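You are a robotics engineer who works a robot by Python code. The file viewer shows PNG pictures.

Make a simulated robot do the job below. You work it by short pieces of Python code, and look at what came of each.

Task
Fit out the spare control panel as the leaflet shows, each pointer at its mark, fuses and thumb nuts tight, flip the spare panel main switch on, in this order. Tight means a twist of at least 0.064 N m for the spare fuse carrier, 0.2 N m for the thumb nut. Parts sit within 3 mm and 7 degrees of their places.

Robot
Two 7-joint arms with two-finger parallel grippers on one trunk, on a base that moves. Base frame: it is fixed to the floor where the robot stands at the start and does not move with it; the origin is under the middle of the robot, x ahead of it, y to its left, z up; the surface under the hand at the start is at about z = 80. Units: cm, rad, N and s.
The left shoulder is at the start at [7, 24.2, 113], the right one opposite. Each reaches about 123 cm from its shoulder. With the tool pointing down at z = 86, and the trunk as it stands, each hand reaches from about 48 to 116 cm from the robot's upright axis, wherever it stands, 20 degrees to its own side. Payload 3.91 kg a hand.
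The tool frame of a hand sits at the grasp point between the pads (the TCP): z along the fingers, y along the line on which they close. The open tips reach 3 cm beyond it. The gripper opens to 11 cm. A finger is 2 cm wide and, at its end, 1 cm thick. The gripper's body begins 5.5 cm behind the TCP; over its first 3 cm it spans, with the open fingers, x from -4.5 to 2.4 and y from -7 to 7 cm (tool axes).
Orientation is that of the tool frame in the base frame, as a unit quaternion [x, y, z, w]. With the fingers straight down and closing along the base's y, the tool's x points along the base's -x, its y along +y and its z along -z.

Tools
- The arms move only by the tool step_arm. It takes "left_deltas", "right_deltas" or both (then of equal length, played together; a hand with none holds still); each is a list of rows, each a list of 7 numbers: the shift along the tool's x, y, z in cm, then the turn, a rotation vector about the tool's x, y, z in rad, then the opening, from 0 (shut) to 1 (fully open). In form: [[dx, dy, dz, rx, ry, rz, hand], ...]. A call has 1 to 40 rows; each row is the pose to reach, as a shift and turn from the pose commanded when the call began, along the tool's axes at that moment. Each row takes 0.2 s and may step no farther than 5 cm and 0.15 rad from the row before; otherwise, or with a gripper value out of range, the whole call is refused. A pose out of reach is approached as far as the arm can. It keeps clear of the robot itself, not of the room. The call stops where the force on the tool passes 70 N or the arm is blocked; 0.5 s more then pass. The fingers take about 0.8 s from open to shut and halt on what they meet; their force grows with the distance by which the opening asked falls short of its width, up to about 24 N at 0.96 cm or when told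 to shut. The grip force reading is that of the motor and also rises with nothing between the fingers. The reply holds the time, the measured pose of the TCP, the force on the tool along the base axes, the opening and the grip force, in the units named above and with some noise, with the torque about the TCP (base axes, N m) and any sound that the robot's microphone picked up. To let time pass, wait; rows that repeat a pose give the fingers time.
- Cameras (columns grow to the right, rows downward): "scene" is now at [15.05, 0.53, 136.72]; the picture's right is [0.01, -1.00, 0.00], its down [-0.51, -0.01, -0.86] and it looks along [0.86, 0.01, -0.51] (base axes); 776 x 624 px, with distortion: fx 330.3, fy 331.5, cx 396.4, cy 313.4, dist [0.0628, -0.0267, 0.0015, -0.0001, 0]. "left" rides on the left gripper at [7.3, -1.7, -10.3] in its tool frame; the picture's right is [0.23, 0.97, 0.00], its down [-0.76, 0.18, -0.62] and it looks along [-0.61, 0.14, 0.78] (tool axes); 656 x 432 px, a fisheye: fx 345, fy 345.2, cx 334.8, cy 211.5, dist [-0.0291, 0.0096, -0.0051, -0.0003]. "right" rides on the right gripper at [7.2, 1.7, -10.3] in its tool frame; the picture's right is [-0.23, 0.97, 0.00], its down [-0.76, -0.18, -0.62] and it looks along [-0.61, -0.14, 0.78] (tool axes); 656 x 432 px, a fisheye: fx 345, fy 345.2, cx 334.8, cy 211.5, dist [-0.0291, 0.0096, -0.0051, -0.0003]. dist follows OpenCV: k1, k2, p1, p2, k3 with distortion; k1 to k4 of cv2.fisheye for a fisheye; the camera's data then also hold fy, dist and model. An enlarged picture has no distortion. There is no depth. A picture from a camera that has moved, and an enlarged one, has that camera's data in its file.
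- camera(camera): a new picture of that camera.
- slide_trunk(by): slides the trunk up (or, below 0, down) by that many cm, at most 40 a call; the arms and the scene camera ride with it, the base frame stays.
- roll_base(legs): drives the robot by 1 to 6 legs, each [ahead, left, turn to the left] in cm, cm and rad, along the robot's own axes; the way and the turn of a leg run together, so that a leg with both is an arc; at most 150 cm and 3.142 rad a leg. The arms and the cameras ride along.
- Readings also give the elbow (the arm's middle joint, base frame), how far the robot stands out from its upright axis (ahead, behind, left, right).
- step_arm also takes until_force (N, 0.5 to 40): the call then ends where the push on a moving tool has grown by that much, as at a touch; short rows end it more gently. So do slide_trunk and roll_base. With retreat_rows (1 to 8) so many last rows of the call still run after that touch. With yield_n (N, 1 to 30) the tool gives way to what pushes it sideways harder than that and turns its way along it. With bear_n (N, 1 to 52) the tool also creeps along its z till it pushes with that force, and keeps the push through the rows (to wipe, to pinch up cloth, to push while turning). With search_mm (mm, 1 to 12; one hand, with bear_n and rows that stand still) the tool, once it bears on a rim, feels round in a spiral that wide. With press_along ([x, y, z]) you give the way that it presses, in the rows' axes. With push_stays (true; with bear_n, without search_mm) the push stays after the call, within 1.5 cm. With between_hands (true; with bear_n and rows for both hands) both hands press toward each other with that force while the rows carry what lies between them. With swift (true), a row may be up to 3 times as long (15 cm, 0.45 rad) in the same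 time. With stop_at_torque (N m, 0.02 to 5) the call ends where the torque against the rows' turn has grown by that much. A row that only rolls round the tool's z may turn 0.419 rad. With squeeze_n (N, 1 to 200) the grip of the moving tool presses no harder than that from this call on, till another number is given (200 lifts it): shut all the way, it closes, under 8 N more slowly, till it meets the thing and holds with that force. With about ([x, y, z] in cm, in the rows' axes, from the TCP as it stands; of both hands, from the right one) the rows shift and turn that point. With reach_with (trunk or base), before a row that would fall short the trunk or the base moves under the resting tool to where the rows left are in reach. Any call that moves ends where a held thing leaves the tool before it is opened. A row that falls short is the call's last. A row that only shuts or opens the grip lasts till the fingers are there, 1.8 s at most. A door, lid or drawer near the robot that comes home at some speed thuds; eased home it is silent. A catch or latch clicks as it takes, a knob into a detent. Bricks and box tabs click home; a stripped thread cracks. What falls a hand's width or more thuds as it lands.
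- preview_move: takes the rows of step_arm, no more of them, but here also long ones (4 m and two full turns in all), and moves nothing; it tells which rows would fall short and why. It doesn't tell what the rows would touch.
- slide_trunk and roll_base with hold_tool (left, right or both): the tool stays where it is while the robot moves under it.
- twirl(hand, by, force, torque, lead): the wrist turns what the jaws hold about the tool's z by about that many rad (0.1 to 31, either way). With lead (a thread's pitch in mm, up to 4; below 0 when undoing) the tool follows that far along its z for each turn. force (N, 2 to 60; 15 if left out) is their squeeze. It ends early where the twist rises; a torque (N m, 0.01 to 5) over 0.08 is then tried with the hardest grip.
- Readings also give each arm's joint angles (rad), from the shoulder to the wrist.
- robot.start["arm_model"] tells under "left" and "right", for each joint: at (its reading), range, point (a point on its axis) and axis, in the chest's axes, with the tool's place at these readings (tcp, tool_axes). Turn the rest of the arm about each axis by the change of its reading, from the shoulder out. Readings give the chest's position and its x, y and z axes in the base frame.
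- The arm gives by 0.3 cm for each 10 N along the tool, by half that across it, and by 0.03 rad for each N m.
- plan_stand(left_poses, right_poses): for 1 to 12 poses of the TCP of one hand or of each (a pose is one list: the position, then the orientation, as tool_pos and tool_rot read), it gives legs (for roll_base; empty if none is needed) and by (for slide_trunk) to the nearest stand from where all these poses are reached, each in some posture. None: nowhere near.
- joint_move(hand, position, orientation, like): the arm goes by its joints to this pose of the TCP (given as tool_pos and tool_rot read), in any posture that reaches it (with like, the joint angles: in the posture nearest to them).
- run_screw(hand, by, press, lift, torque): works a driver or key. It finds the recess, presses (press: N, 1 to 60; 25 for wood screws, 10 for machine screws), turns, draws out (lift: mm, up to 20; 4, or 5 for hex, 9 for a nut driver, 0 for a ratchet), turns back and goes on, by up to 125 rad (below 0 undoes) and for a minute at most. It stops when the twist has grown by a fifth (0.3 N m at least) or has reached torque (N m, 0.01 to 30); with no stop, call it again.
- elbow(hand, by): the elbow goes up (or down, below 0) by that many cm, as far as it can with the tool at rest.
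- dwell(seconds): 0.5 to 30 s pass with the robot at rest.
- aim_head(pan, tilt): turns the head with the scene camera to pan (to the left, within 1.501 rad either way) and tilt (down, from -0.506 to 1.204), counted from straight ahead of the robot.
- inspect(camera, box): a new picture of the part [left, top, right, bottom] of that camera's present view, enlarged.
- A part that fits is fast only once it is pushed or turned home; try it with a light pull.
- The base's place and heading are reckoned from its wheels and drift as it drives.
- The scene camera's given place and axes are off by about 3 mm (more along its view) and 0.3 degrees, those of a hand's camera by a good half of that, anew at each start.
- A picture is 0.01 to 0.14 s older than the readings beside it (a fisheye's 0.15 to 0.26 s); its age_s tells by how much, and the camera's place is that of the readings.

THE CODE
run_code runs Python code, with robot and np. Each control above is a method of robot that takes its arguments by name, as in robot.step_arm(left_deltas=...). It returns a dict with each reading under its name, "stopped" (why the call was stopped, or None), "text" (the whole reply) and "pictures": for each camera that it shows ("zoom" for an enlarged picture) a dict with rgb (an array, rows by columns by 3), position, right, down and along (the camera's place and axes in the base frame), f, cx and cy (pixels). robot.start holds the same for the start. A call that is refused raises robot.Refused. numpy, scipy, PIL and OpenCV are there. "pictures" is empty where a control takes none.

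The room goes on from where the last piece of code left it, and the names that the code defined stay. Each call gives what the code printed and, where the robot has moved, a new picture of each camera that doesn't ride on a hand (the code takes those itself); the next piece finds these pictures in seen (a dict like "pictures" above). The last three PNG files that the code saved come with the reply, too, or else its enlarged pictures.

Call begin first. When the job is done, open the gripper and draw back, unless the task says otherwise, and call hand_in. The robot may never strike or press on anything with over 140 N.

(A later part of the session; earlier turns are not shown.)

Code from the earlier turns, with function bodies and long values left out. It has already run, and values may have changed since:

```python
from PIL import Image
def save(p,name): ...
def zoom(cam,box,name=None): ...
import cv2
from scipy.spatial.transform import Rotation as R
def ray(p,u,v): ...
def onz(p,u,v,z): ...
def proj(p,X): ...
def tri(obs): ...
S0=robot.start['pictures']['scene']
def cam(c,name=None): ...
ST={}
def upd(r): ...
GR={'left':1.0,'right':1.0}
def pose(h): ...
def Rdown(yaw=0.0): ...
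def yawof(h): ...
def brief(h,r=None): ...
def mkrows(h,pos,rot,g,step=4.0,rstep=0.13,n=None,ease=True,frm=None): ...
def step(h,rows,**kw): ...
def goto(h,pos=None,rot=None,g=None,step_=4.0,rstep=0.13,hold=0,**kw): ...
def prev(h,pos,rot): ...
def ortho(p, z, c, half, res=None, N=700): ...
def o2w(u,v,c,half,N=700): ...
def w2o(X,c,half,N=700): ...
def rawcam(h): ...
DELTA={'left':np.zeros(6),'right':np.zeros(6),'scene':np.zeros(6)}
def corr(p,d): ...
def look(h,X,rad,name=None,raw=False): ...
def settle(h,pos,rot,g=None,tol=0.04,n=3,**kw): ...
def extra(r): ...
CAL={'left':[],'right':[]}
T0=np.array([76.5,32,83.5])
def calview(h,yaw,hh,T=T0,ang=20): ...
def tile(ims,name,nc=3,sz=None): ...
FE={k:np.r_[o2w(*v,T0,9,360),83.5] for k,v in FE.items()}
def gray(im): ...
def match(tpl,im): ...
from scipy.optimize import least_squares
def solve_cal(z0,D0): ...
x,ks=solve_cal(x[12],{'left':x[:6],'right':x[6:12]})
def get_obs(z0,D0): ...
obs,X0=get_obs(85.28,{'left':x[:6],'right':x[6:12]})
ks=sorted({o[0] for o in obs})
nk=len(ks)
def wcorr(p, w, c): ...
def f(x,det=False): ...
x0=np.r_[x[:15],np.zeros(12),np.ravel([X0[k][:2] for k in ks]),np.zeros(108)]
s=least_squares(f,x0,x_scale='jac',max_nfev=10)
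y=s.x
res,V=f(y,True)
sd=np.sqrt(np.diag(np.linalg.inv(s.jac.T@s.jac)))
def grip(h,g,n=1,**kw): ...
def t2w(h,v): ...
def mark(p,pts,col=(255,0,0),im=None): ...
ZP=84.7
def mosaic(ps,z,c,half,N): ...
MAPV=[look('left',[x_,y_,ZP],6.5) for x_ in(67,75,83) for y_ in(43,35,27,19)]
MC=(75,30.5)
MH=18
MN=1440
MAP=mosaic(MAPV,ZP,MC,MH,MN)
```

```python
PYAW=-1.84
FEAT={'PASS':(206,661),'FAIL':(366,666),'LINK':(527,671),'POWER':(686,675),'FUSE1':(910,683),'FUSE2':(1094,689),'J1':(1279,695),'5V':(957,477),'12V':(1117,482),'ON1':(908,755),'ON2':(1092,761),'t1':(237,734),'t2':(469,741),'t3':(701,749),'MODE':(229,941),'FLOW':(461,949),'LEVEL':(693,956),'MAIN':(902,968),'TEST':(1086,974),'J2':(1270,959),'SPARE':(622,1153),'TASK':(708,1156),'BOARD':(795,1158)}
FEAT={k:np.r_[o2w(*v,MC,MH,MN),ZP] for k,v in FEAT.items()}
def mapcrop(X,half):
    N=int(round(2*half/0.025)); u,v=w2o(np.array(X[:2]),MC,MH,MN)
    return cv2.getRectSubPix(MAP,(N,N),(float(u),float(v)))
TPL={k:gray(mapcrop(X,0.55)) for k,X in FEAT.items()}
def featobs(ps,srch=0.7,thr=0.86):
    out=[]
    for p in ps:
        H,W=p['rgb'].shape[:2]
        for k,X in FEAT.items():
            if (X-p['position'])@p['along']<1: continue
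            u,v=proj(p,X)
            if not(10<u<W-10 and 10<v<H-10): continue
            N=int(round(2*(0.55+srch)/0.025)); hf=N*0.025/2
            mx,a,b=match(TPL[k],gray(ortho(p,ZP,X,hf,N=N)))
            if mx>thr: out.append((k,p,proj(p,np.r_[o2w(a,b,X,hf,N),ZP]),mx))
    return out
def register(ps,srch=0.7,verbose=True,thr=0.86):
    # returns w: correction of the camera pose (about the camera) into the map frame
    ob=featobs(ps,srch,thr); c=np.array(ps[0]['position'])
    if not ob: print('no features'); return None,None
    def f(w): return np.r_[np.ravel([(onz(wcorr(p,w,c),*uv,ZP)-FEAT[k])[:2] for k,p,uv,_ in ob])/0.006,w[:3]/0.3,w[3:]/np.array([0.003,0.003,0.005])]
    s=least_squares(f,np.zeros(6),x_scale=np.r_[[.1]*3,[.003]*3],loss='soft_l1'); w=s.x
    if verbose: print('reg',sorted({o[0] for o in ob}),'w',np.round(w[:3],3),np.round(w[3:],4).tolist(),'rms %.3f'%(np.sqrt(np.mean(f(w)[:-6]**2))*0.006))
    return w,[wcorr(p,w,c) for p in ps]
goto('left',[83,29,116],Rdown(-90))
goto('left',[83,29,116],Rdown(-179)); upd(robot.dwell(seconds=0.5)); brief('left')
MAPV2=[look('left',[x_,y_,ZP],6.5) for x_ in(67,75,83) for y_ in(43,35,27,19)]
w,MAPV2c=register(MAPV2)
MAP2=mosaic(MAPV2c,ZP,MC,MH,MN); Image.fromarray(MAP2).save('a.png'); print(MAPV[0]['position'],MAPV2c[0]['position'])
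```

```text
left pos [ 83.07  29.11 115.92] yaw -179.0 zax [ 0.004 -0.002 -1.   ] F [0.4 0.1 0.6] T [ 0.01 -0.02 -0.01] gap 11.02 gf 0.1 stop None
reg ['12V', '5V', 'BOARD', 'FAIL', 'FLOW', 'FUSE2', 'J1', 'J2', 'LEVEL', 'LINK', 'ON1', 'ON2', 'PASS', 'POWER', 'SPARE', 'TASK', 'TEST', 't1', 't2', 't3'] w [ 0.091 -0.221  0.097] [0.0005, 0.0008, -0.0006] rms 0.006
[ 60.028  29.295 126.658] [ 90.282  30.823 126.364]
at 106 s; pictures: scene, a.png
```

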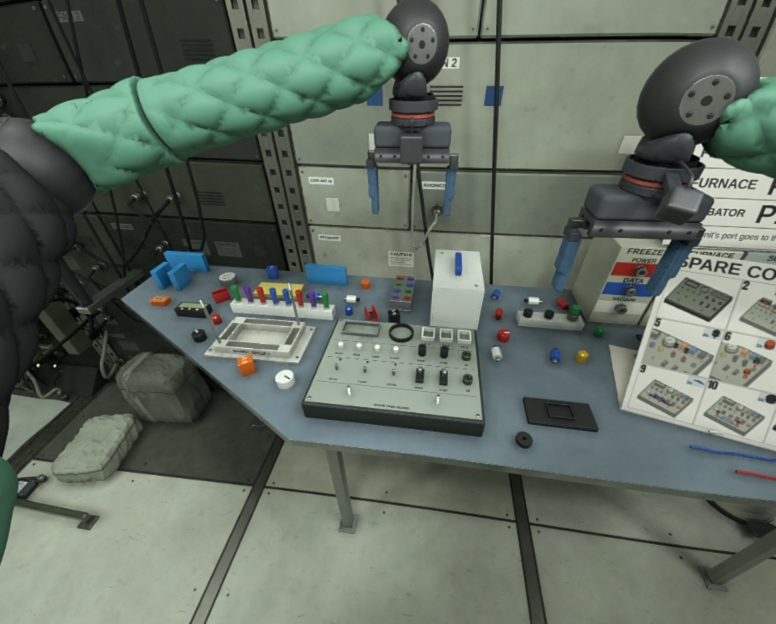

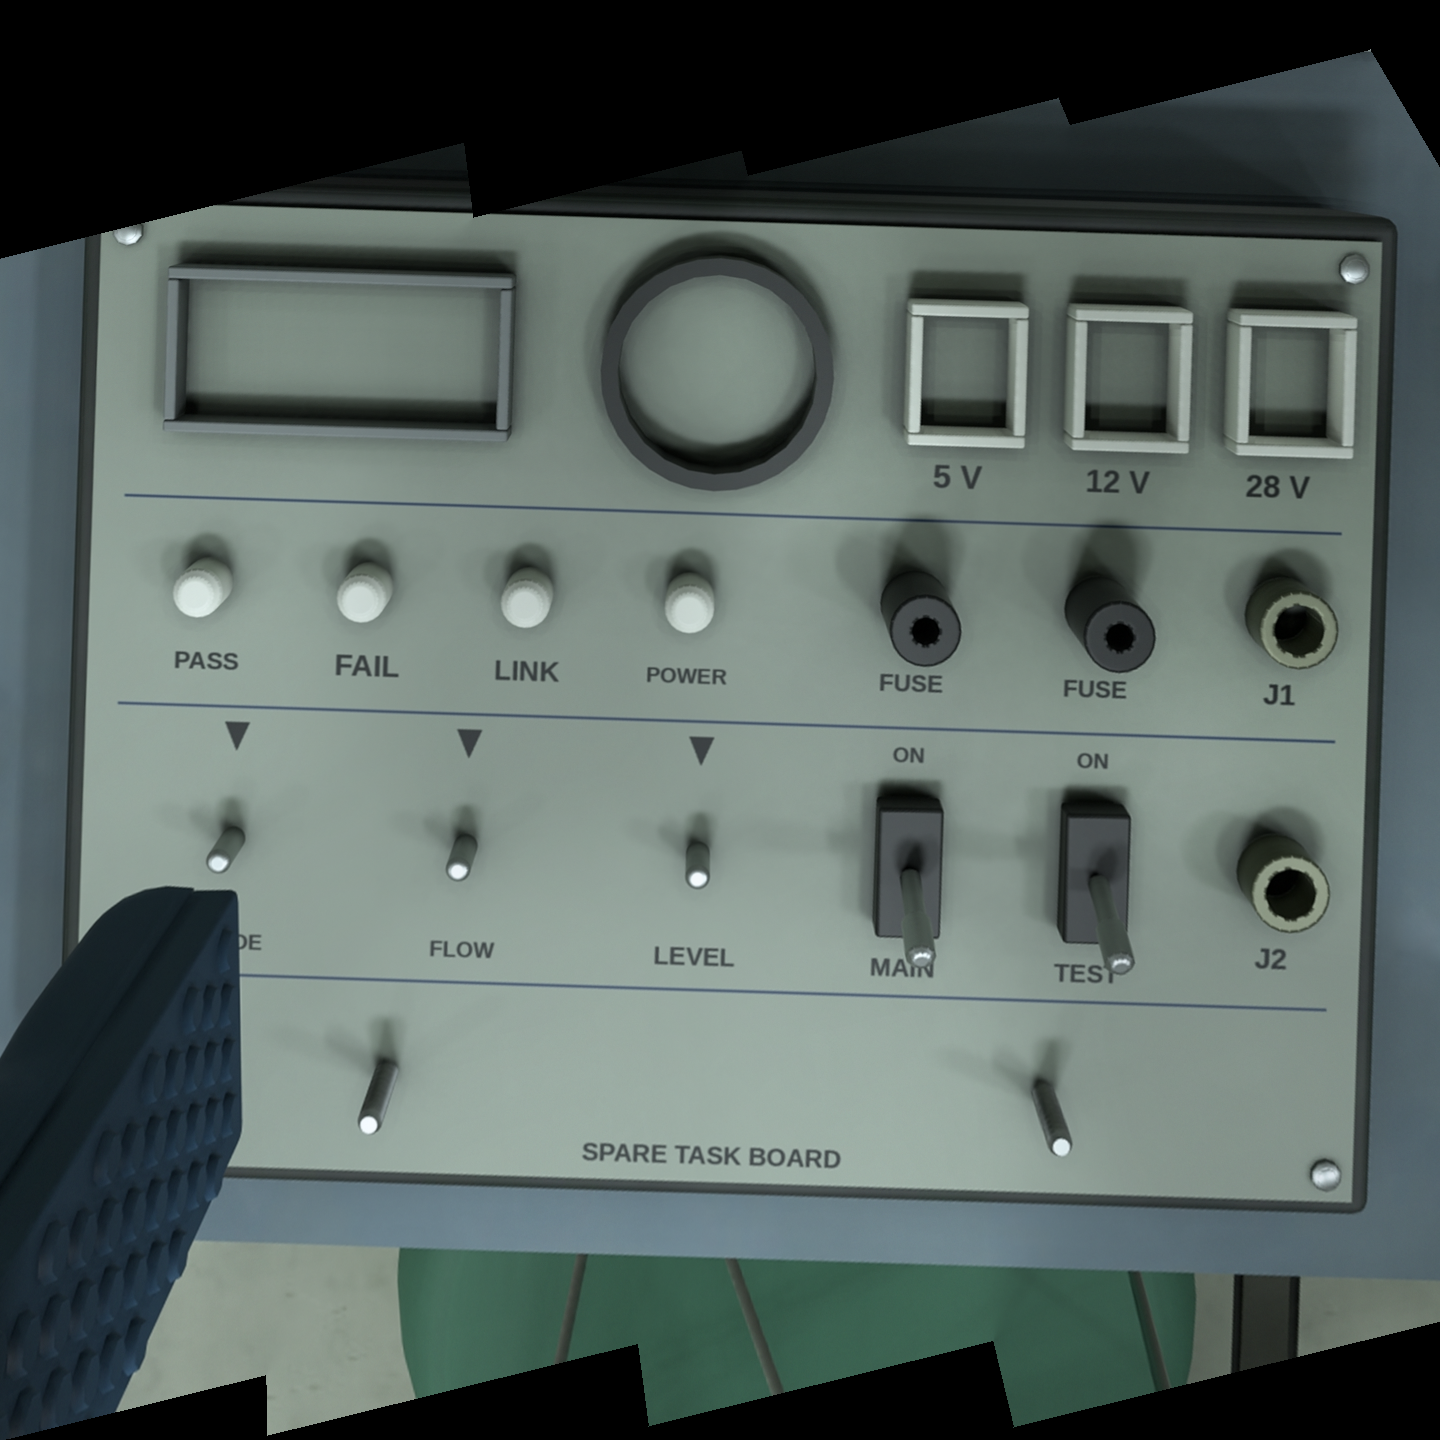

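```python
C1=MAPV[0]['position'];C2=MAPV2c[0]['position']
def tri_r(rs):
    A=np.zeros((3,3));b=np.zeros(3)
    for o,X in rs:
        d=(X-o)/np.linalg.norm(X-o);M=np.eye(3)-np.outer(d,d);A+=M;b+=M@o
    return np.linalg.solve(A,b)
def tri2(a,b): return tri_r([(C1,np.r_[o2w(*a,MC,MH,MN),ZP]),(C2,np.r_[o2w(*b,MC,MH,MN),ZP])])
PC=np.r_[(o2w(127,230,MC,MH,MN)+o2w(1325,1173,MC,MH,MN))/2,ZP]; RP=R.from_euler('z',PYAW,degrees=True)
def w2p(X): return RP.inv().apply(np.array(X)-PC)
def p2w(X): return RP.apply(np.array(X,float))+PC
print(PC)
for n,a,b in [('disp_bl_o',(167,241),(168,266)),('disp_br_o',(513,252),(516,276)),('disp_fl_o',(162,406),(163,430)),('disp_fr_o',(508,416),(510,440)),
 ('ring',(716,349),(717.5,374)),('s5_bl',(911,271),(912,303)),('s5_fr',(1023,413),(1025,447)),('s12_bl',(1074,277),(1076,309)),('s12_fr',(1186,419),(1189,453)),
 ('PASS',(195,563),(197,592.5)),('FAIL',(360,568),(361.5,597.5)),('LINK',(524,573),(525.5,603)),('POWER',(688,579),(689.5,608)),
 ('F1',(922,564),(925.5,631)),('F2',(1116,570),(1119.5,637)),('J1',(1297,594.5),(1299,630)),('J2',(1289,859),(1290.5,894)),
 ('MODE',(216.5,823),(218,862)),('FLOW',(456,831),(457.5,870)),('LEVEL',(695.5,839),(697.5,878)),
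 ('SW1',(915,859),(921,956)),('SW2',(1113,866),(1120,963)),('sw1_bl',(879,787),(880,808)),('sw1_fr',(938,916),(940,938)),('sw2_bl',(1066,793),(1067,814)),('sw2_fr',(1126,922),(1127,944)),('stud1',(364.5,1057),(368,1124.5)),('stud2',(1058,1080),(1061,1147))]:
    X=tri2(a,b); print(n,np.round(X,2),np.round(w2p(X),2))
for k in('t1','t2','t3','PASS','FAIL','LINK','POWER','FUSE1','FUSE2','J1','J2','5V','12V','MAIN','TEST','MODE','FLOW','LEVEL'): print(k,np.round(w2p(FEAT[k]),2))
FEAT['28V']=np.r_[o2w(1278,487,MC,MH,MN),ZP]; TPL['28V']=gray(cv2.getRectSubPix(MAP2,(44,44),(1278.,487.)))
```

```text
[75.45  30.337 84.7  ]
disp_bl_o [86.42 44.01 85.55] [10.52 14.02  0.85]
disp_br_o [86.17 35.52 85.52] [10.55  5.52  0.82]
disp_fl_o [82.39 44.15 85.51] [ 6.5  14.02  0.81]
disp_fr_o [82.15 35.65 85.52] [6.52 5.53 0.82]
ring [83.77 30.56 85.55] [8.31 0.49 0.85]
s5_bl [85.54 25.81 85.78] [10.23 -4.2   1.08]
s5_fr [82.05 23.08 85.84] [ 6.82 -7.04  1.14]
s12_bl [85.39 21.83 85.78] [10.21 -8.18  1.08]
s12_fr [81.9  19.11 85.85] [  6.81 -11.02   1.15]
PASS [78.46 43.27 85.7 ] [ 2.6  13.02  1.  ]
FAIL [78.34 39.24 85.7 ] [2.6 9.  1. ]
LINK [78.21 35.24 85.71] [2.6  4.99 1.01]
POWER [78.08 31.24 85.68] [2.6  0.99 0.98]
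F1 [77.9  25.64 86.89] [ 2.6  -4.62  2.19]
F2 [77.76 21.04 86.89] [ 2.61 -9.22  2.19]
J1 [77.61 16.44 85.89] [  2.61 -13.82   1.19]
J2 [71.19 16.63 85.87] [ -3.82 -13.84   1.17]
MODE [72.03 42.65 86.  ] [-3.82 12.2   1.3 ]
FLOW [71.83 36.85 86.  ] [-3.82  6.39  1.3 ]
LEVEL [71.64 31.04 86.  ] [-3.83  0.58  1.3 ]
SW1 [70.66 25.87 87.8 ] [-4.64 -4.62  3.1 ]
SW2 [70.5  21.28 87.8 ] [-4.65 -9.21  3.1 ]
sw1_bl [73.09 26.56 85.41] [-2.24 -3.85  0.71]
sw1_fr [69.91 25.1  85.45] [-5.37 -5.41  0.75]
sw2_bl [72.94 21.97 85.41] [-2.24 -8.45  0.71]
sw2_fr [69.76 20.5  85.45] [ -5.37 -10.02   0.75]
stud1 [66.22 38.84 86.9 ] [-9.5  8.2  2.2]
stud2 [65.68 22.42 86.89] [-9.51 -8.23  2.19]
t1 [-1.2  12.19  0.  ]
t2 [-1.19  6.39  0.  ]
t3 [-1.21  0.59  0.  ]
PASS [ 0.59 13.03  0.  ]
FAIL [0.6  9.02 0.  ]
LINK [0.6 5.  0. ]
POWER [0.63 1.02 0.  ]
FUSE1 [ 0.61 -4.58  0.  ]
FUSE2 [ 0.61 -9.19  0.  ]
J1 [  0.61 -13.81   0.  ]
J2 [ -6.  -13.8   0. ]
5V [ 5.8  -5.59  0.  ]
12V [ 5.8  -9.59  0.  ]
MAIN [-6.52 -4.61  0.  ]
TEST [-6.52 -9.21  0.  ]
MODE [-6.38 12.23  0.  ]
FLOW [-6.4   6.42  0.  ]
LEVEL [-6.39  0.62  0.  ]
at 106 s; pictures: none, as the robot has not moved
```

```python
def down(h,dz,force=3,st=0.25,**kw):
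    n=int(np.ceil(abs(dz)/st)); p,q=pose(h); d=q.inv().apply([0,0,-dz])
    rows=[[*map(float,d*(i+1)/n),0,0,0,GR[h]] for i in range(n)]
    return step(h,rows,until_force=force,**kw)
def up(h,dz,**kw):
    p,q=pose(h); return goto(h,p+[0,0,dz],q,**kw)
goto('left',[75,31,105],Rdown(-90),g=0.0)
settle('left',[67,31,89.5],Rdown(0)); brief('left')
down('left',2.6,2.5,0.1); brief('left'); upd(robot.dwell(seconds=0.5)); brief('left')
up('left',8)
goto('left',[67,49,97],Rdown(0))
p=look('left',[70,57,82],12,'a.png')
```

```text
left pos [67.06 30.92 89.47] yaw -0.1 zax [ 0.006  0.006 -1.   ] F [-0.6  0.3  0.3] T [ 0.   -0.04 -0.05] gap 0.0 gf 16.9 stop None
  >> ["stopped in row 22 (left hand): the force on the tool changed by as much as was asked; the commanded pose now lies on the row's line, as far along as the tool got"]
left pos [66.99 30.88 87.6 ] yaw -0.1 zax [ 0.004  0.004 -1.   ] F [ 0.3 -0.8  2. ] T [-0.05 -0.04  0.04] gap 0.0 gf 16.6 stop stopped in row 22 (left hand): the force on the tool changed by as much as was asked; the commanded pose now lies on the row's line, as far along as the tool got
left pos [67.09 31.04 87.43] yaw -0.1 zax [ 0.004  0.004 -1.   ] F [-1.1 -1.3  1.7] T [-0.05  0.03 -0.01] gap 0.0 gf 16.6 stop None
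at 122 s; pictures: scene, a.png
```

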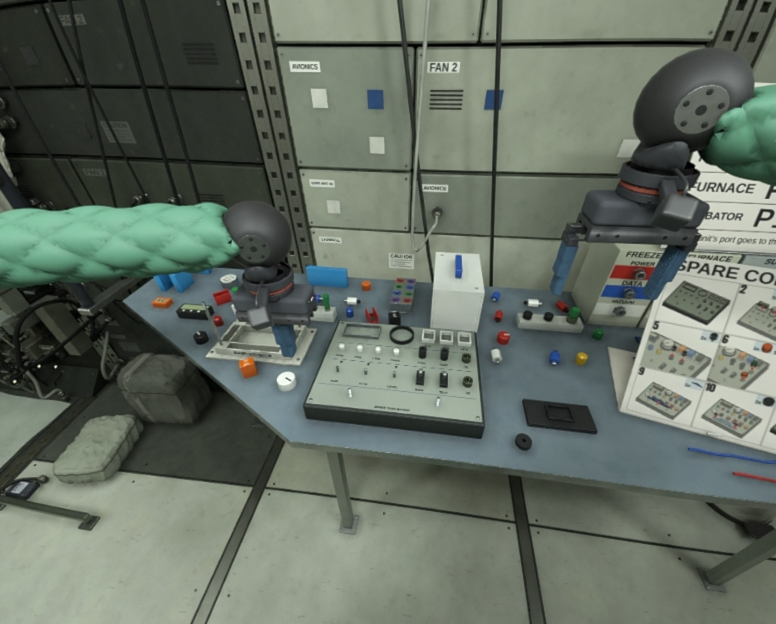

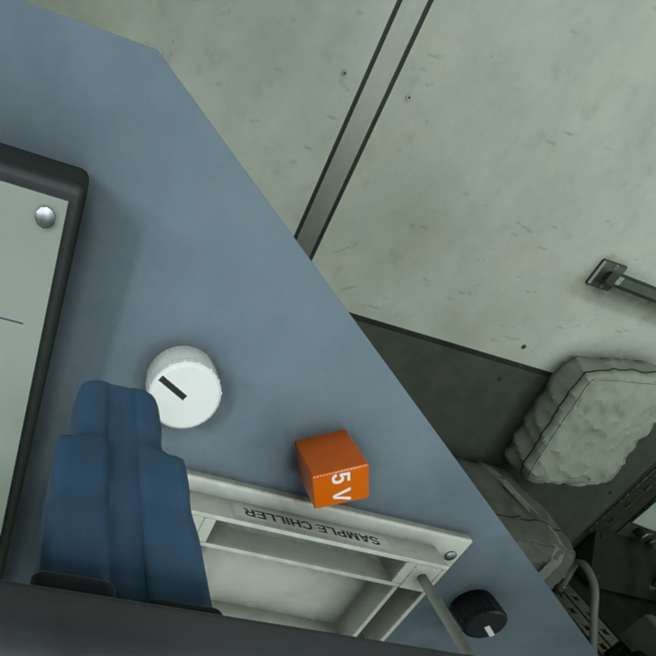

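```python
print(onz(p,190,230,80),onz(p,190,395,82),onz(p,87,185,84.7),onz(p,290,230,80))
settle('left',[62.5,49.8,88],Rdown(0)); brief('left')
down('left',3.5,2.5,0.4); brief('left')
if not ST['stopped']:
    down('left',2.6,2.5,0.1); brief('left')
for i in range(3):
    upd(robot.dwell(seconds=0.5)); brief('left')
up('left',20); grip('left',1.0); brief('left')
```

```text
[64.546 52.013 80.   ] [71.254 54.02  82.   ] [63.201 47.205 84.7  ] [63.517 56.32  80.   ]
left pos [62.51 49.8  88.02] yaw -0.1 zax [ 0.002 -0.    -1.   ] F [0.  0.1 0. ] T [0.01 0.   0.01] gap 0.0 gf 16.7 stop None
left pos [62.53 49.78 84.46] yaw -0.1 zax [ 0.002  0.002 -1.   ] F [ 0.8 -0.5 -0.2] T [0.01 0.04 0.  ] gap 0.0 gf 17.5 stop None
  >> ["stopped in row 17 (left hand): the force on the tool changed by as much as was asked; the commanded pose now lies on the row's line, as far along as the tool got"]
left pos [62.49 49.7  82.96] yaw -0.1 zax [ 0.002 -0.    -1.   ] F [-0.3 -0.9 -0.2] T [0.01 0.01 0.03] gap 0.0 gf 16.7 stop stopped in row 17 (left hand): the force on the tool changed by as much as was asked; the commanded pose now lies on the row's line, as far along as the tool got
left pos [62.49 49.7  82.95] yaw -0.1 zax [ 0.002 -0.    -1.   ] F [-0.5 -0.3  0.2] T [-0.01  0.01  0.  ] gap 0.0 gf 16.9 stop None
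left pos [62.49 49.7  82.96] yaw -0.1 zax [ 0.002 -0.    -1.   ] F [-0.2 -0.8 -0.3] T [ 0.   -0.01 -0.01] gap 0.0 gf 16.6 stop None
left pos [62.49 49.7  82.96] yaw -0.1 zax [ 0.002 -0.    -1.   ] F [0.2 0.8 0.7] T [ 0.01  0.01 -0.01] gap 0.0 gf 16.7 stop None
left pos [ 62.54  49.71 103.06] yaw 0.0 zax [ 0.  0. -1.] F [-0.6  1.  -0.1] T [ 0.03 -0.01  0.02] gap 10.97 gf 0.0 stop None
at 136 s; pictures: scene
```

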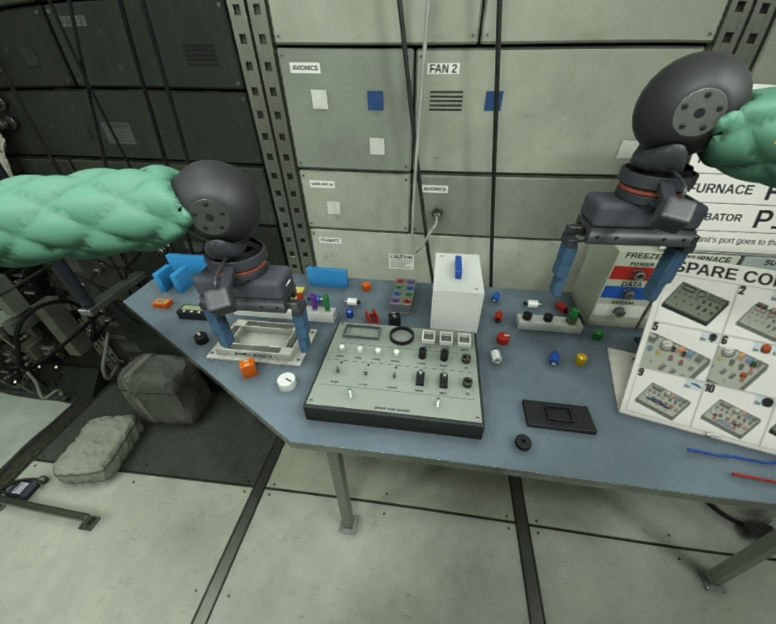

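```python
ZT=80.1
goto('right',[58,-5,112],Rdown(0)); goto('right',[57,-38,108],Rdown(-15)); brief('right')
p=cam('right','a.png')
print(onz(S0,645,418,85))
def flip(p,name): Image.fromarray(p['rgb'][::-1,::-1]).save(name)
LF=look('right',onz(S0,645,416,84),6); flip(LF,'b.png')
LF2=look('right',onz(S0,660,368,90),6); flip(LF2,'c.png')
```

```text
right pos [ 56.72 -38.11 107.82] yaw -14.9 zax [-0.001  0.006 -1.   ] F [-0.3  0.5  0.7] T [-0.03  0.01  0.  ] gap 10.96 gf 0.0 stop None
[ 62.76 -47.93  85.  ]
at 140 s; pictures: scene, a.png, b.png, c.png
```

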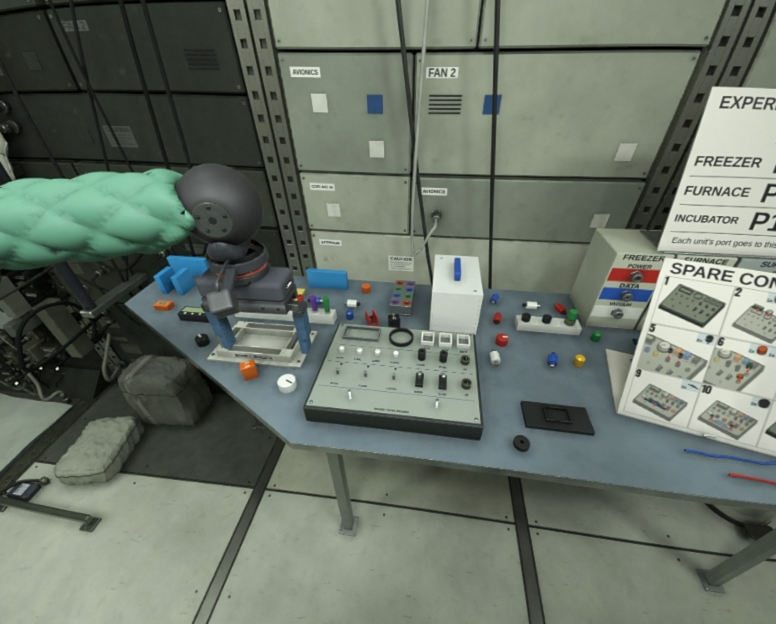

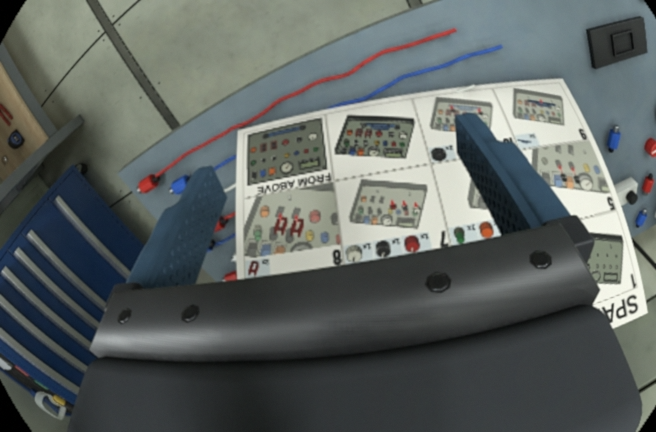

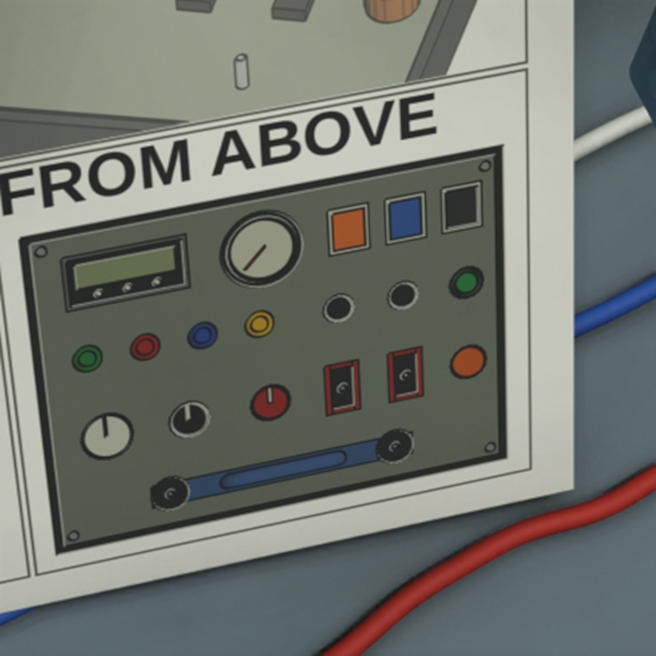

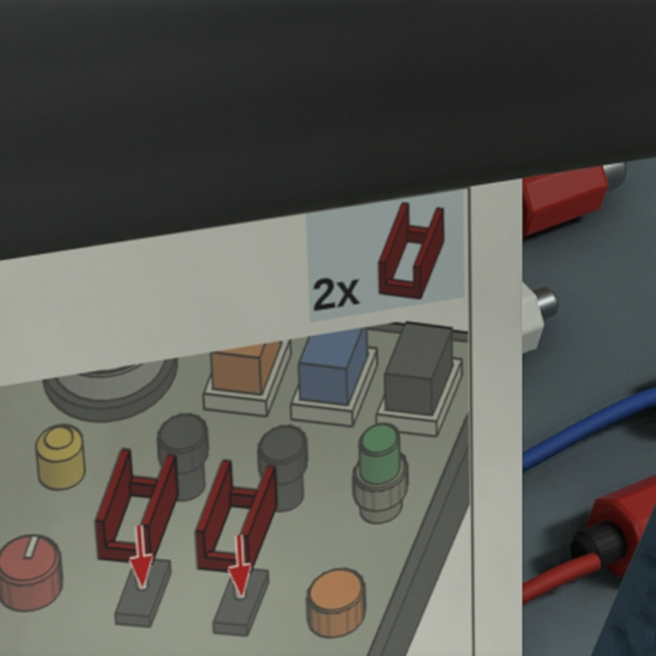

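```python
src=np.float32([(41,252),(485,166),(490,447),(73,536)]); s_=30
dst=np.float32([(500-15.33*s_,380-11.32*s_),(500+15.33*s_,380-11.32*s_),(500+15.33*s_,380+11.32*s_),(500-15.33*s_,380+11.32*s_)])
print(w2p(np.r_[o2w(127,230,MC,MH,MN),ZP]))
Hh=cv2.getPerspectiveTransform(src,dst); Image.fromarray(cv2.warpPerspective(np.ascontiguousarray(LF['rgb'][::-1,::-1]),Hh,(1000,760),flags=cv2.INTER_CUBIC)).save('a.png')
goto('right',[57,-15,114],Rdown(0)); goto('right',[66,-2,114],Rdown(0))
goto('left',[80,70,110],Rdown(0))
prev('left',[100,80,103],Rdown(20)); prev('left',[106.2,83.4,83.5],Rdown(0))
goto('left',[96,80,106],Rdown(0)); brief('left')
cam('left','b.png')
G1=look('left',[106.2,83.4,82],5);flip(G1,'c.png')
```

```text
[11.301 15.346  0.   ]
every row is in reach
every row is in reach
left pos [ 96.16  79.89 106.12] yaw -0.1 zax [ 0.  0. -1.] F [0.2 0.  0.3] T [ 0.   -0.04  0.  ] gap 10.97 gf 0.1 stop None
at 150 s; pictures: scene, a.png, b.png, c.png
```

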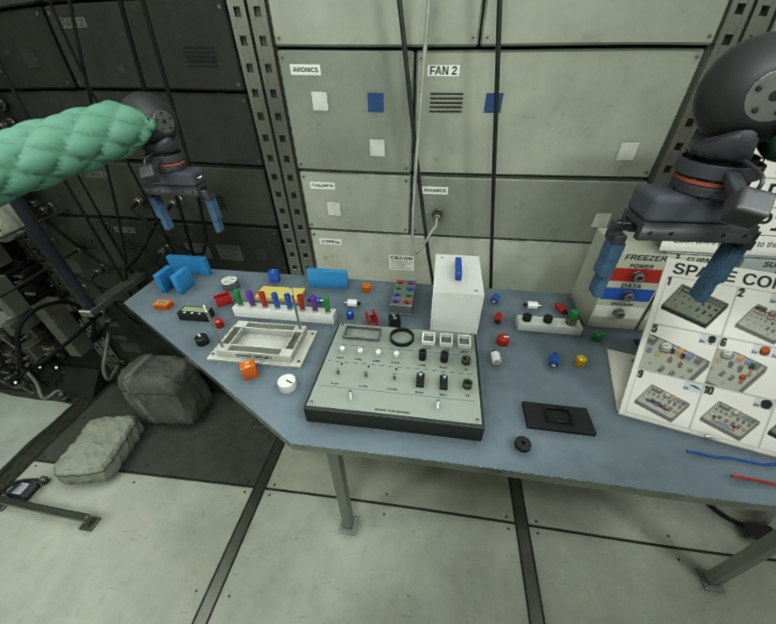

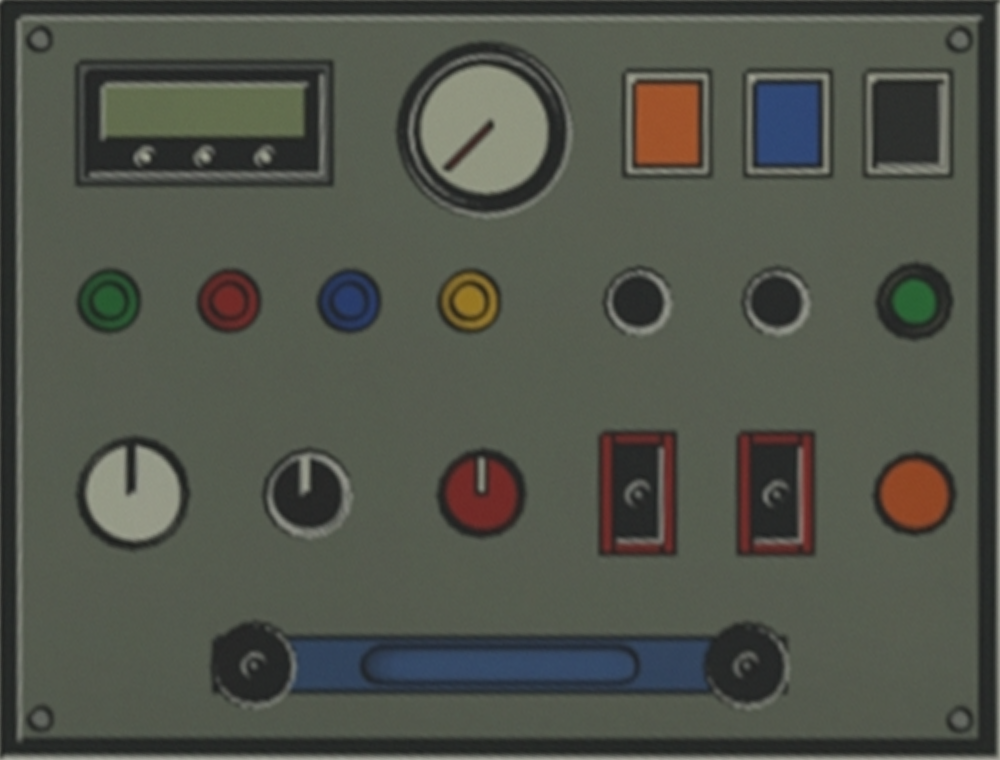

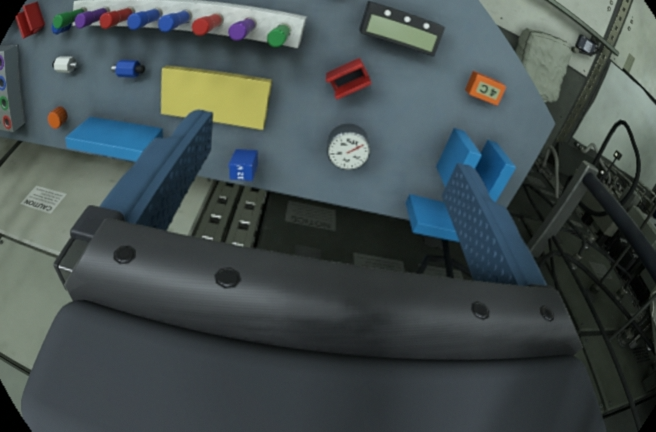

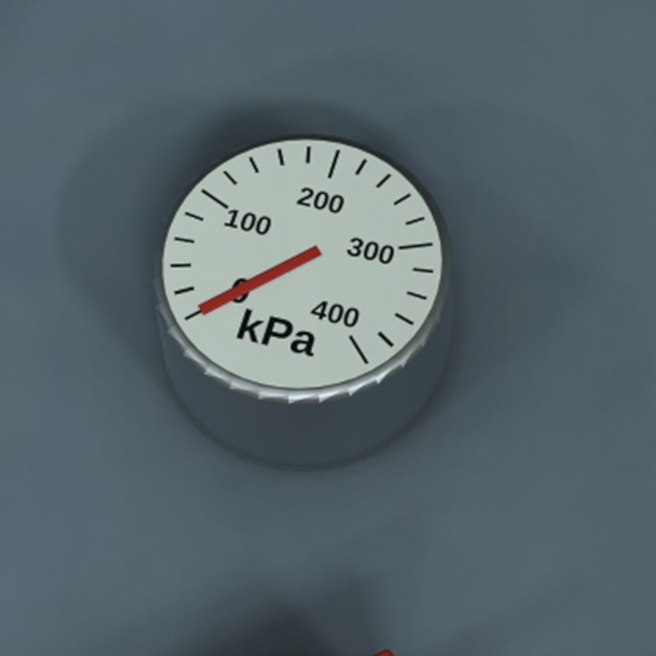

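```python
from scipy.spatial import ConvexHull
from scipy.ndimage import map_coordinates, gaussian_filter
def circ(cx,cy,z,r,n=48):
    t=np.arange(n)*2*np.pi/n; return np.stack([cx+r*np.cos(t),cy+r*np.sin(t),np.full(n,float(z))],1)
def rect(cx,cy,z,a,b,yaw):
    c,s=np.cos(np.radians(yaw)),np.sin(np.radians(yaw))
    return np.array([[cx+c*i*a/2-s*j*b/2,cy+s*i*a/2+c*j*b/2,z] for i,j in((1,1),(-1,1),(-1,-1),(1,-1))])
def cyl(d): return [np.vstack([circ(d['x'],d['y'],d['z'],d['r']),circ(d['x'],d['y'],d['z']+d['h'],d['r'])])]
def disc(d): return [circ(d['x'],d['y'],d['z']+d.get('h',0),d['r'])]
def box(d): return [np.vstack([rect(d['x'],d['y'],d['z'],d['a'],d['b'],d['yaw']),rect(d['x'],d['y'],d['z']+d['h'],d['a'],d['b'],d['yaw'])])]
def top(d): return [rect(d['x'],d['y'],d['z']+d.get('h',0),d['a'],d['b'],d['yaw'])]
def boxt(d): return box(d)+top(d)
def cylt(d): return cyl(d)+disc(d)
def hull(p,V):
    uv=proj(p,V); uv=uv[ConvexHull(uv).vertices]; e=np.roll(uv,-1,0)-uv; Ln=np.linalg.norm(e,axis=1); n=np.stack([e[:,1],-e[:,0]],1)/Ln[:,None]
    return uv,e,Ln,n
def fingermask(p,h):
    # pixels hidden by the fingers (generous)
    m=np.zeros(p['rgb'].shape[:2],np.uint8); g=ST[h+'_finger_gap']/2
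    for s in(-1,1):
        V=[t2w(h,[a*wd,s*(g+b),c]) for a in(-1,1) for (b,c,wd) in((-0.03,3.0,0.85),(1.15,3.0,0.85),(-0.03,0,1.2),(1.7,0.8,1.2),(-0.03,-5,1.5),(2.2,-5,1.5))]
        cv2.fillConvexPoly(m,np.clip(hull(p,np.array(V))[0],-5000,5000).astype(np.int32),1)
    return m
def fit(ps,model,d,free,srch=(0.35,0.2,0.1,0.06),name=None,masks=None,show=True):
    if isinstance(ps,dict): ps=[ps]
    d=dict(d); ims=[gaussian_filter(np.sqrt(p['rgb'].astype(float)),(1.2,1.2,0)) for p in ps]
    for sr in srch:
        E=[]
        for ip,(p,im) in enumerate(zip(ps,ims)):
            sc=p['f']/((np.array([d['x'],d['y'],d['z']])-p['position'])@p['along'])
            for iv,V in enumerate(model(d)):
                uv,e,Ln,n=hull(p,V); cs=np.r_[0,np.cumsum(Ln)]; t=(np.arange(120)+.5)/120*cs[-1]; j=np.searchsorted(cs,t)-1
                pt=uv[j]+e[j]*((t-cs[j])/Ln[j])[:,None]; S=max(3,sr*sc); o=np.arange(-S,S+.1,0.5)
                Q=pt[:,None]+n[j][:,None]*o[None,:,None]
                val=np.stack([map_coordinates(im[...,c],[Q[...,1],Q[...,0]],order=1,mode='nearest') for c in range(3)],-1)
                gr=np.gradient(val,axis=1); gc=gr-gr.mean(-1,keepdims=True)
                G=np.sqrt((gr**2).sum(-1)+6*(gc**2).sum(-1)); k=np.argmax(G*np.exp(-(o/S)**2*0.7),1); q=Q[np.arange(120),k]; gm=G[np.arange(120),k]
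                H,W=im.shape[:2]; ok=(gm>0.03)&(q[:,0]>2)&(q[:,0]<W-3)&(q[:,1]>2)&(q[:,1]<H-3)&(k>0)&(k<len(o)-1)
                if masks is not None and masks[ip] is not None: ok&=masks[ip][np.clip(q[:,1].astype(int),0,H-1),np.clip(q[:,0].astype(int),0,W-1)]==0
                E.append((ip,iv,q[ok],sc))
        x0=np.array([d[k] for k in free])
        def f(x):
            dd=dict(d,**dict(zip(free,x))); Vs=model(dd); out=[]
            for ip,iv,q,sc in E:
                uv,e,Ln,n=hull(ps[ip],Vs[iv]); out.append((((q[:,None]-uv[None])*n[None]).sum(-1)).max(1)/sc)
            return np.r_[np.concatenate(out),(x-x0)*0.003]
        s=least_squares(f,x0,loss='cauchy',f_scale=max(sr/5,0.015)); d.update(zip(free,map(float,s.x)))
    r_=np.abs(f(s.x)[:-len(free)])
    if show: print('fit',{k:round(v,3) for k,v in d.items()},'n',len(r_),'med %.3f inl %.2f'%(np.median(r_),(r_<0.03).mean()))
    out=[]
    for ip,p in enumerate(ps):
        im=p['rgb'].copy()
        for V in model(d): cv2.polylines(im,[np.round(hull(p,V)[0]*16).astype(np.int32)],True,(255,0,255),1,cv2.LINE_AA,4)
        for i_,iv,q,sc in E:
            if i_==ip:
                for u,v in q: cv2.circle(im,(int(round(u)),int(round(v))),1,(0,255,0),-1)
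        out.append(im[::-1,::-1])
    global OV; OV=out
    if name: tile(list(out),name,nc=len(out))
    return d
def over(h,X,yaw,hh,ang=12):
    # put the camera so that X is seen ang degrees off the vertical
    ahead=(hh+10.3)*np.tan(np.radians(ang))-7.3
    f=np.array([np.cos(np.radians(yaw)),np.sin(np.radians(yaw)),0])
    r=goto(h,np.array(X)-f*ahead+[0,0,hh],Rdown(yaw)); upd(robot.dwell(seconds=0.5)); return r
c=onz(G1,655-302,655-263,82.5); print(c)
dg=fit(G1,cyl,dict(x=c[0],y=c[1],z=ZT,r=2.3,h=2.4),['x','y','r','h'],name='a.png')
over('left',[dg['x'],dg['y'],82.5],0,14,ang=16); brief('left')
G2=look('left',[dg['x'],dg['y'],82],3.6)
dg2=fit(G2,cyl,dg,['x','y','r','h'],name='b.png')
Image.fromarray(ortho(G2,ZT+dg2['h'],(dg2['x'],dg2['y']),3)).save('c.png')
```

```text
[106.749  83.977  82.5  ]
fit {'x': 106.477, 'y': 83.887, 'z': 80.1, 'r': 2.185, 'h': 3.06} n 113 med 0.007 inl 0.84
left pos [106.87  83.99  96.36] yaw -0.1 zax [ 0.  0. -1.] F [-0.1  1.  -0.2] T [ 0.01 -0.02  0.  ] gap 10.97 gf 0.1 stop None
fit {'x': 106.349, 'y': 83.943, 'z': 80.1, 'r': 2.114, 'h': 3.642} n 116 med 0.004 inl 0.89
at 152 s; pictures: scene, a.png, b.png, c.png
```

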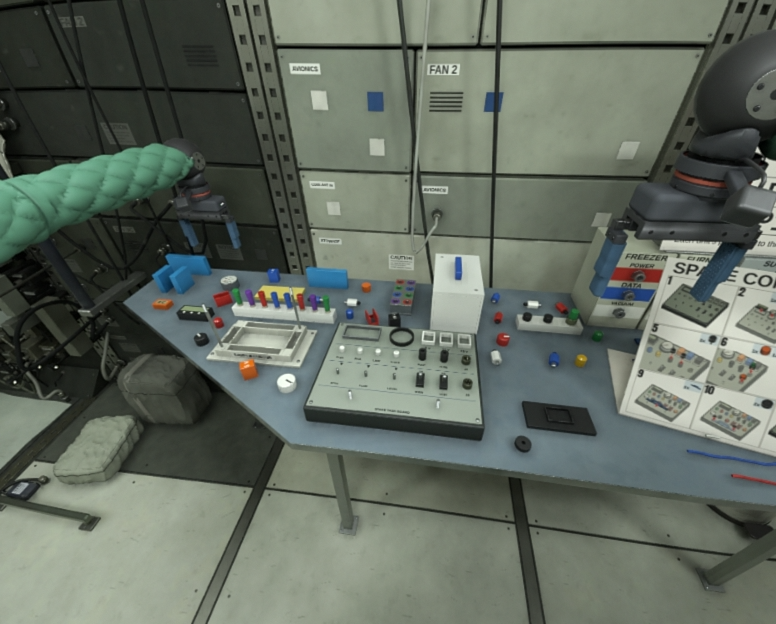

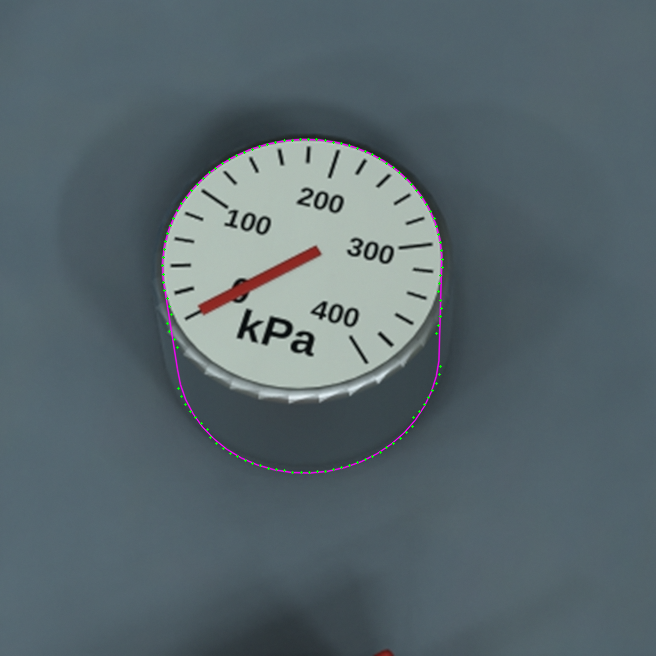

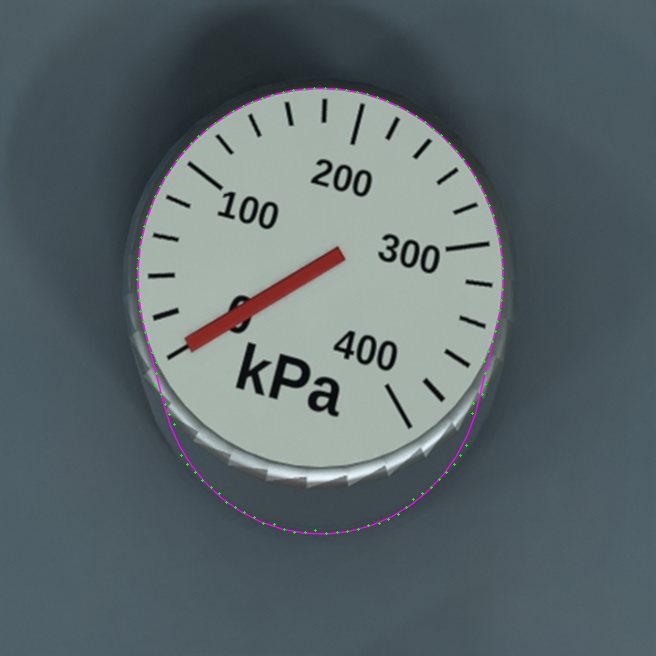

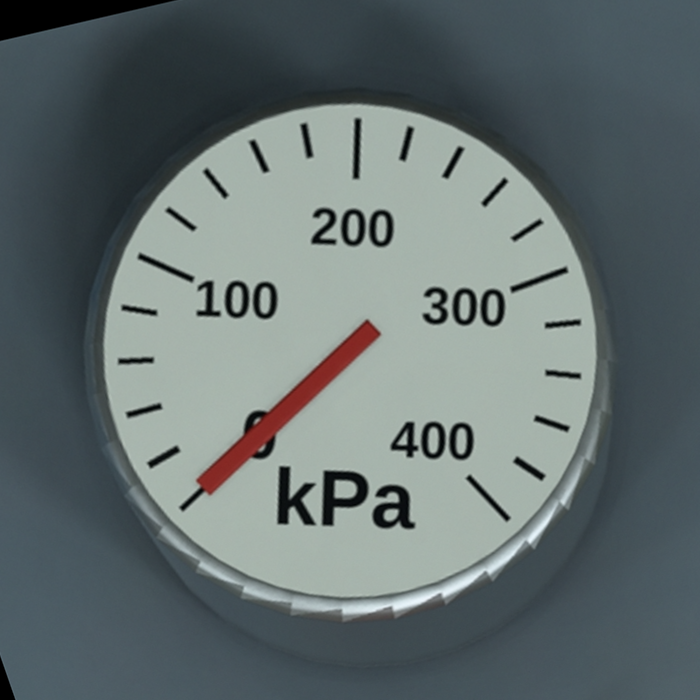

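```python
d=fit([G1,G2],disc,dict(x=106.5,y=83.95,z=83.0,r=2.18),['x','y','z','r'],srch=(0.25,0.12,0.06),name='a.png')
dg=d
for z in (82.4,82.6,82.8,83.0):
    fit(G1,disc,dict(d,z=z),['x','y','r'],srch=(0.25,0.1));fit(G2,disc,dict(d,z=z),['x','y','r'],srch=(0.25,0.1))
```

```text
fit {'x': 106.607, 'y': 83.997, 'z': 82.864, 'r': 2.197} n 240 med 0.009 inl 0.69
fit {'x': 106.764, 'y': 83.993, 'z': 82.4, 'r': 2.321} n 116 med 0.018 inl 0.66
fit {'x': 106.739, 'y': 84.037, 'z': 82.4, 'r': 2.239} n 120 med 0.002 inl 1.00
fit {'x': 106.772, 'y': 83.981, 'z': 82.6, 'r': 2.223} n 120 med 0.002 inl 1.00
fit {'x': 106.681, 'y': 84.023, 'z': 82.6, 'r': 2.221} n 120 med 0.003 inl 1.00
fit {'x': 106.666, 'y': 83.947, 'z': 82.8, 'r': 2.209} n 120 med 0.004 inl 1.00
fit {'x': 106.622, 'y': 84.009, 'z': 82.8, 'r': 2.202} n 120 med 0.002 inl 1.00
fit {'x': 106.561, 'y': 83.914, 'z': 83.0, 'r': 2.196} n 120 med 0.003 inl 1.00
fit {'x': 106.563, 'y': 83.995, 'z': 83.0, 'r': 2.184} n 120 med 0.003 inl 1.00
at 152 s; pictures: a.png
```

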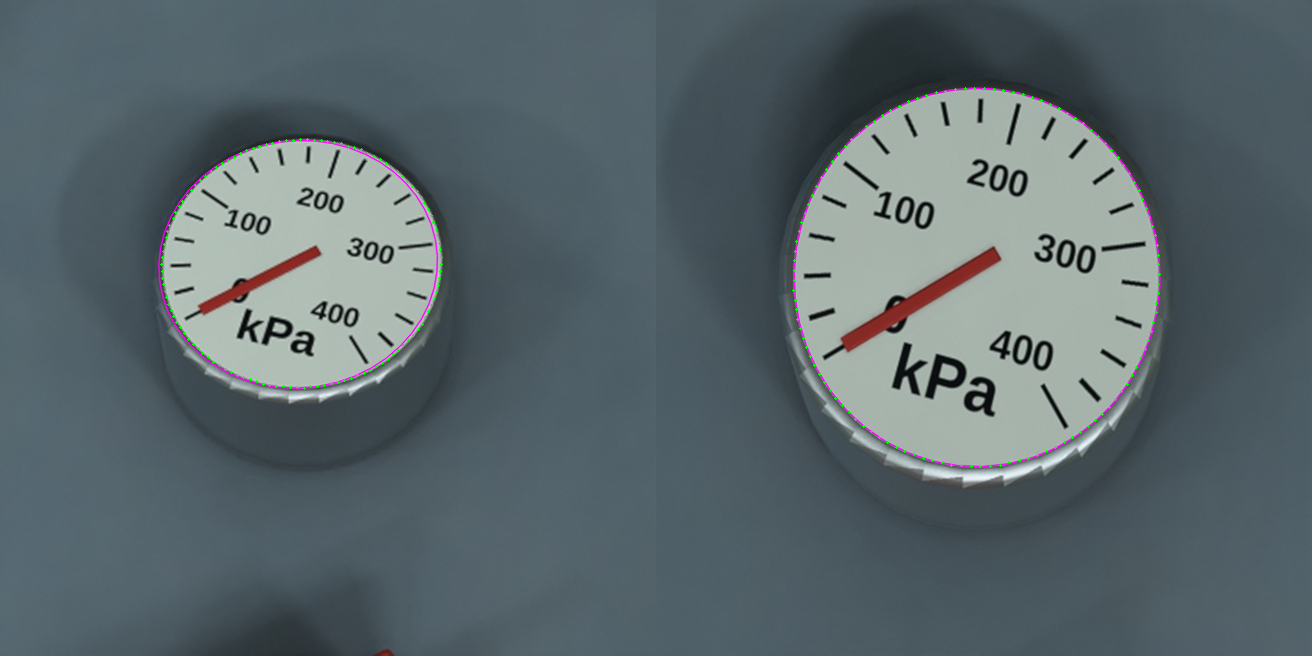

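```python
UPT=R.from_quat([0,1,0,0])
def camintool(h,p):
    t,q=pose(h); Q=q*UPT.inv()
    M=np.stack([p['right'],p['down'],p['along']],1)
    return Q.inv().apply(np.array(p['position'])-t),Q.inv()*R.from_matrix(M)
LOG={'left':[],'right':[]}
def logcam(h):
    p=robot.camera(camera=h)['pictures'][h]; a,b=camintool(h,p); LOG[h].append((a,b)); print(h,ST[h+'_tool_pos'],ST[h+'_tool_rot'],p['position'],a,np.round(b.as_rotvec(),4).tolist())
for i in range(4):
    upd(robot.dwell(seconds=0.5)); logcam('left'); logcam('right')
for dz in (-1,-1,-1,1,-2):
    up('left',dz); logcam('left'); upd(robot.dwell(seconds=0.5)); logcam('left')
```

```text
left [106.86, 84.01, 96.38] [0.0, 1.0, 0.0, 0.0] [ 99.49  82.37 106.77] [-7.37 -1.64 10.39] [1.6348, 2.0582, 0.7225]
right [66.03, -2.0, 113.89] [0.001, 1.0, 0.0, 0.0] [ 58.88  -0.37 124.31] [-7.153  1.616 10.42 ] [2.0017, 1.5915, 0.5559]
left [106.85, 84.01, 96.38] [0.0, 1.0, 0.0, 0.0] [ 99.49  82.37 106.77] [-7.36 -1.64 10.39] [1.6349, 2.0583, 0.7223]
right [66.03, -2.0, 113.89] [0.001, 1.0, 0.0, 0.0] [ 58.87  -0.37 124.31] [-7.163  1.616 10.42 ] [2.0017, 1.5915, 0.5559]
left [106.85, 84.01, 96.38] [0.0, 1.0, 0.0, 0.0] [ 99.49  82.37 106.77] [-7.36 -1.64 10.39] [1.6349, 2.0583, 0.7223]
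right [66.03, -2.0, 113.89] [0.001, 1.0, 0.0, 0.0] [ 58.87  -0.37 124.31] [-7.163  1.616 10.42 ] [2.0017, 1.5915, 0.5558]
left [106.85, 84.01, 96.38] [0.0, 1.0, 0.0, 0.0] [ 99.49  82.37 106.77] [-7.36 -1.64 10.39] [1.6349, 2.0583, 0.7223]
right [66.02, -2.0, 113.89] [0.001, 1.0, 0.0, 0.0] [ 58.87  -0.37 124.31] [-7.153  1.616 10.42 ] [2.0017, 1.5915, 0.5559]
left [106.81, 83.95, 95.42] [0.001, 1.0, 0.0, 0.0] [ 99.45  82.28 105.58] [-7.357 -1.685 10.16 ] [1.6361, 2.061, 0.7217]
left [106.83, 83.96, 95.42] [0.001, 1.0, 0.0, 0.0] [ 99.47  82.29 105.58] [-7.357 -1.685 10.16 ] [1.6359, 2.0612, 0.7214]
left [106.74, 84.08, 94.35] [0.0, 1.0, 0.0, 0.0] [ 99.63  82.57 104.71] [-7.11 -1.51 10.36] [1.6354, 2.06, 0.7195]
left [106.72, 84.07, 94.37] [0.0, 1.0, 0.0, 0.0] [ 99.61  82.57 104.73] [-7.11 -1.5  10.36] [1.6351, 2.0596, 0.7199]
left [106.84, 84.11, 93.38] [0.001, 1.0, 0.0, 0.0] [ 99.59  82.45 103.84] [-7.247 -1.674 10.46 ] [1.6333, 2.0618, 0.7195]
left [106.84, 84.12, 93.39] [0.0, 1.0, 0.0, 0.0] [ 99.59  82.46 103.85] [-7.25 -1.66 10.46] [1.6352, 2.0602, 0.7186]
left [106.78, 83.99, 94.49] [0.0, 1.0, 0.0, 0.0] [ 99.52  82.4  104.83] [-7.26 -1.59 10.34] [1.6381, 2.0604, 0.7193]
left [106.77, 83.98, 94.49] [0.001, 1.0, 0.0, 0.0] [ 99.52  82.39 104.83] [-7.247 -1.604 10.34 ] [1.6364, 2.0621, 0.7201]
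left [106.81, 84.1, 92.4] [0.0, 1.0, 0.0, 0.0] [ 99.5   82.33 102.78] [-7.31 -1.77 10.38] [1.6357, 2.0596, 0.7203]
left [106.81, 84.1, 92.4] [0.0, 1.0, 0.0, 0.0] [ 99.51  82.33 102.78] [-7.3  -1.77 10.38] [1.6356, 2.0595, 0.7202]
at 160 s; pictures: scene
```

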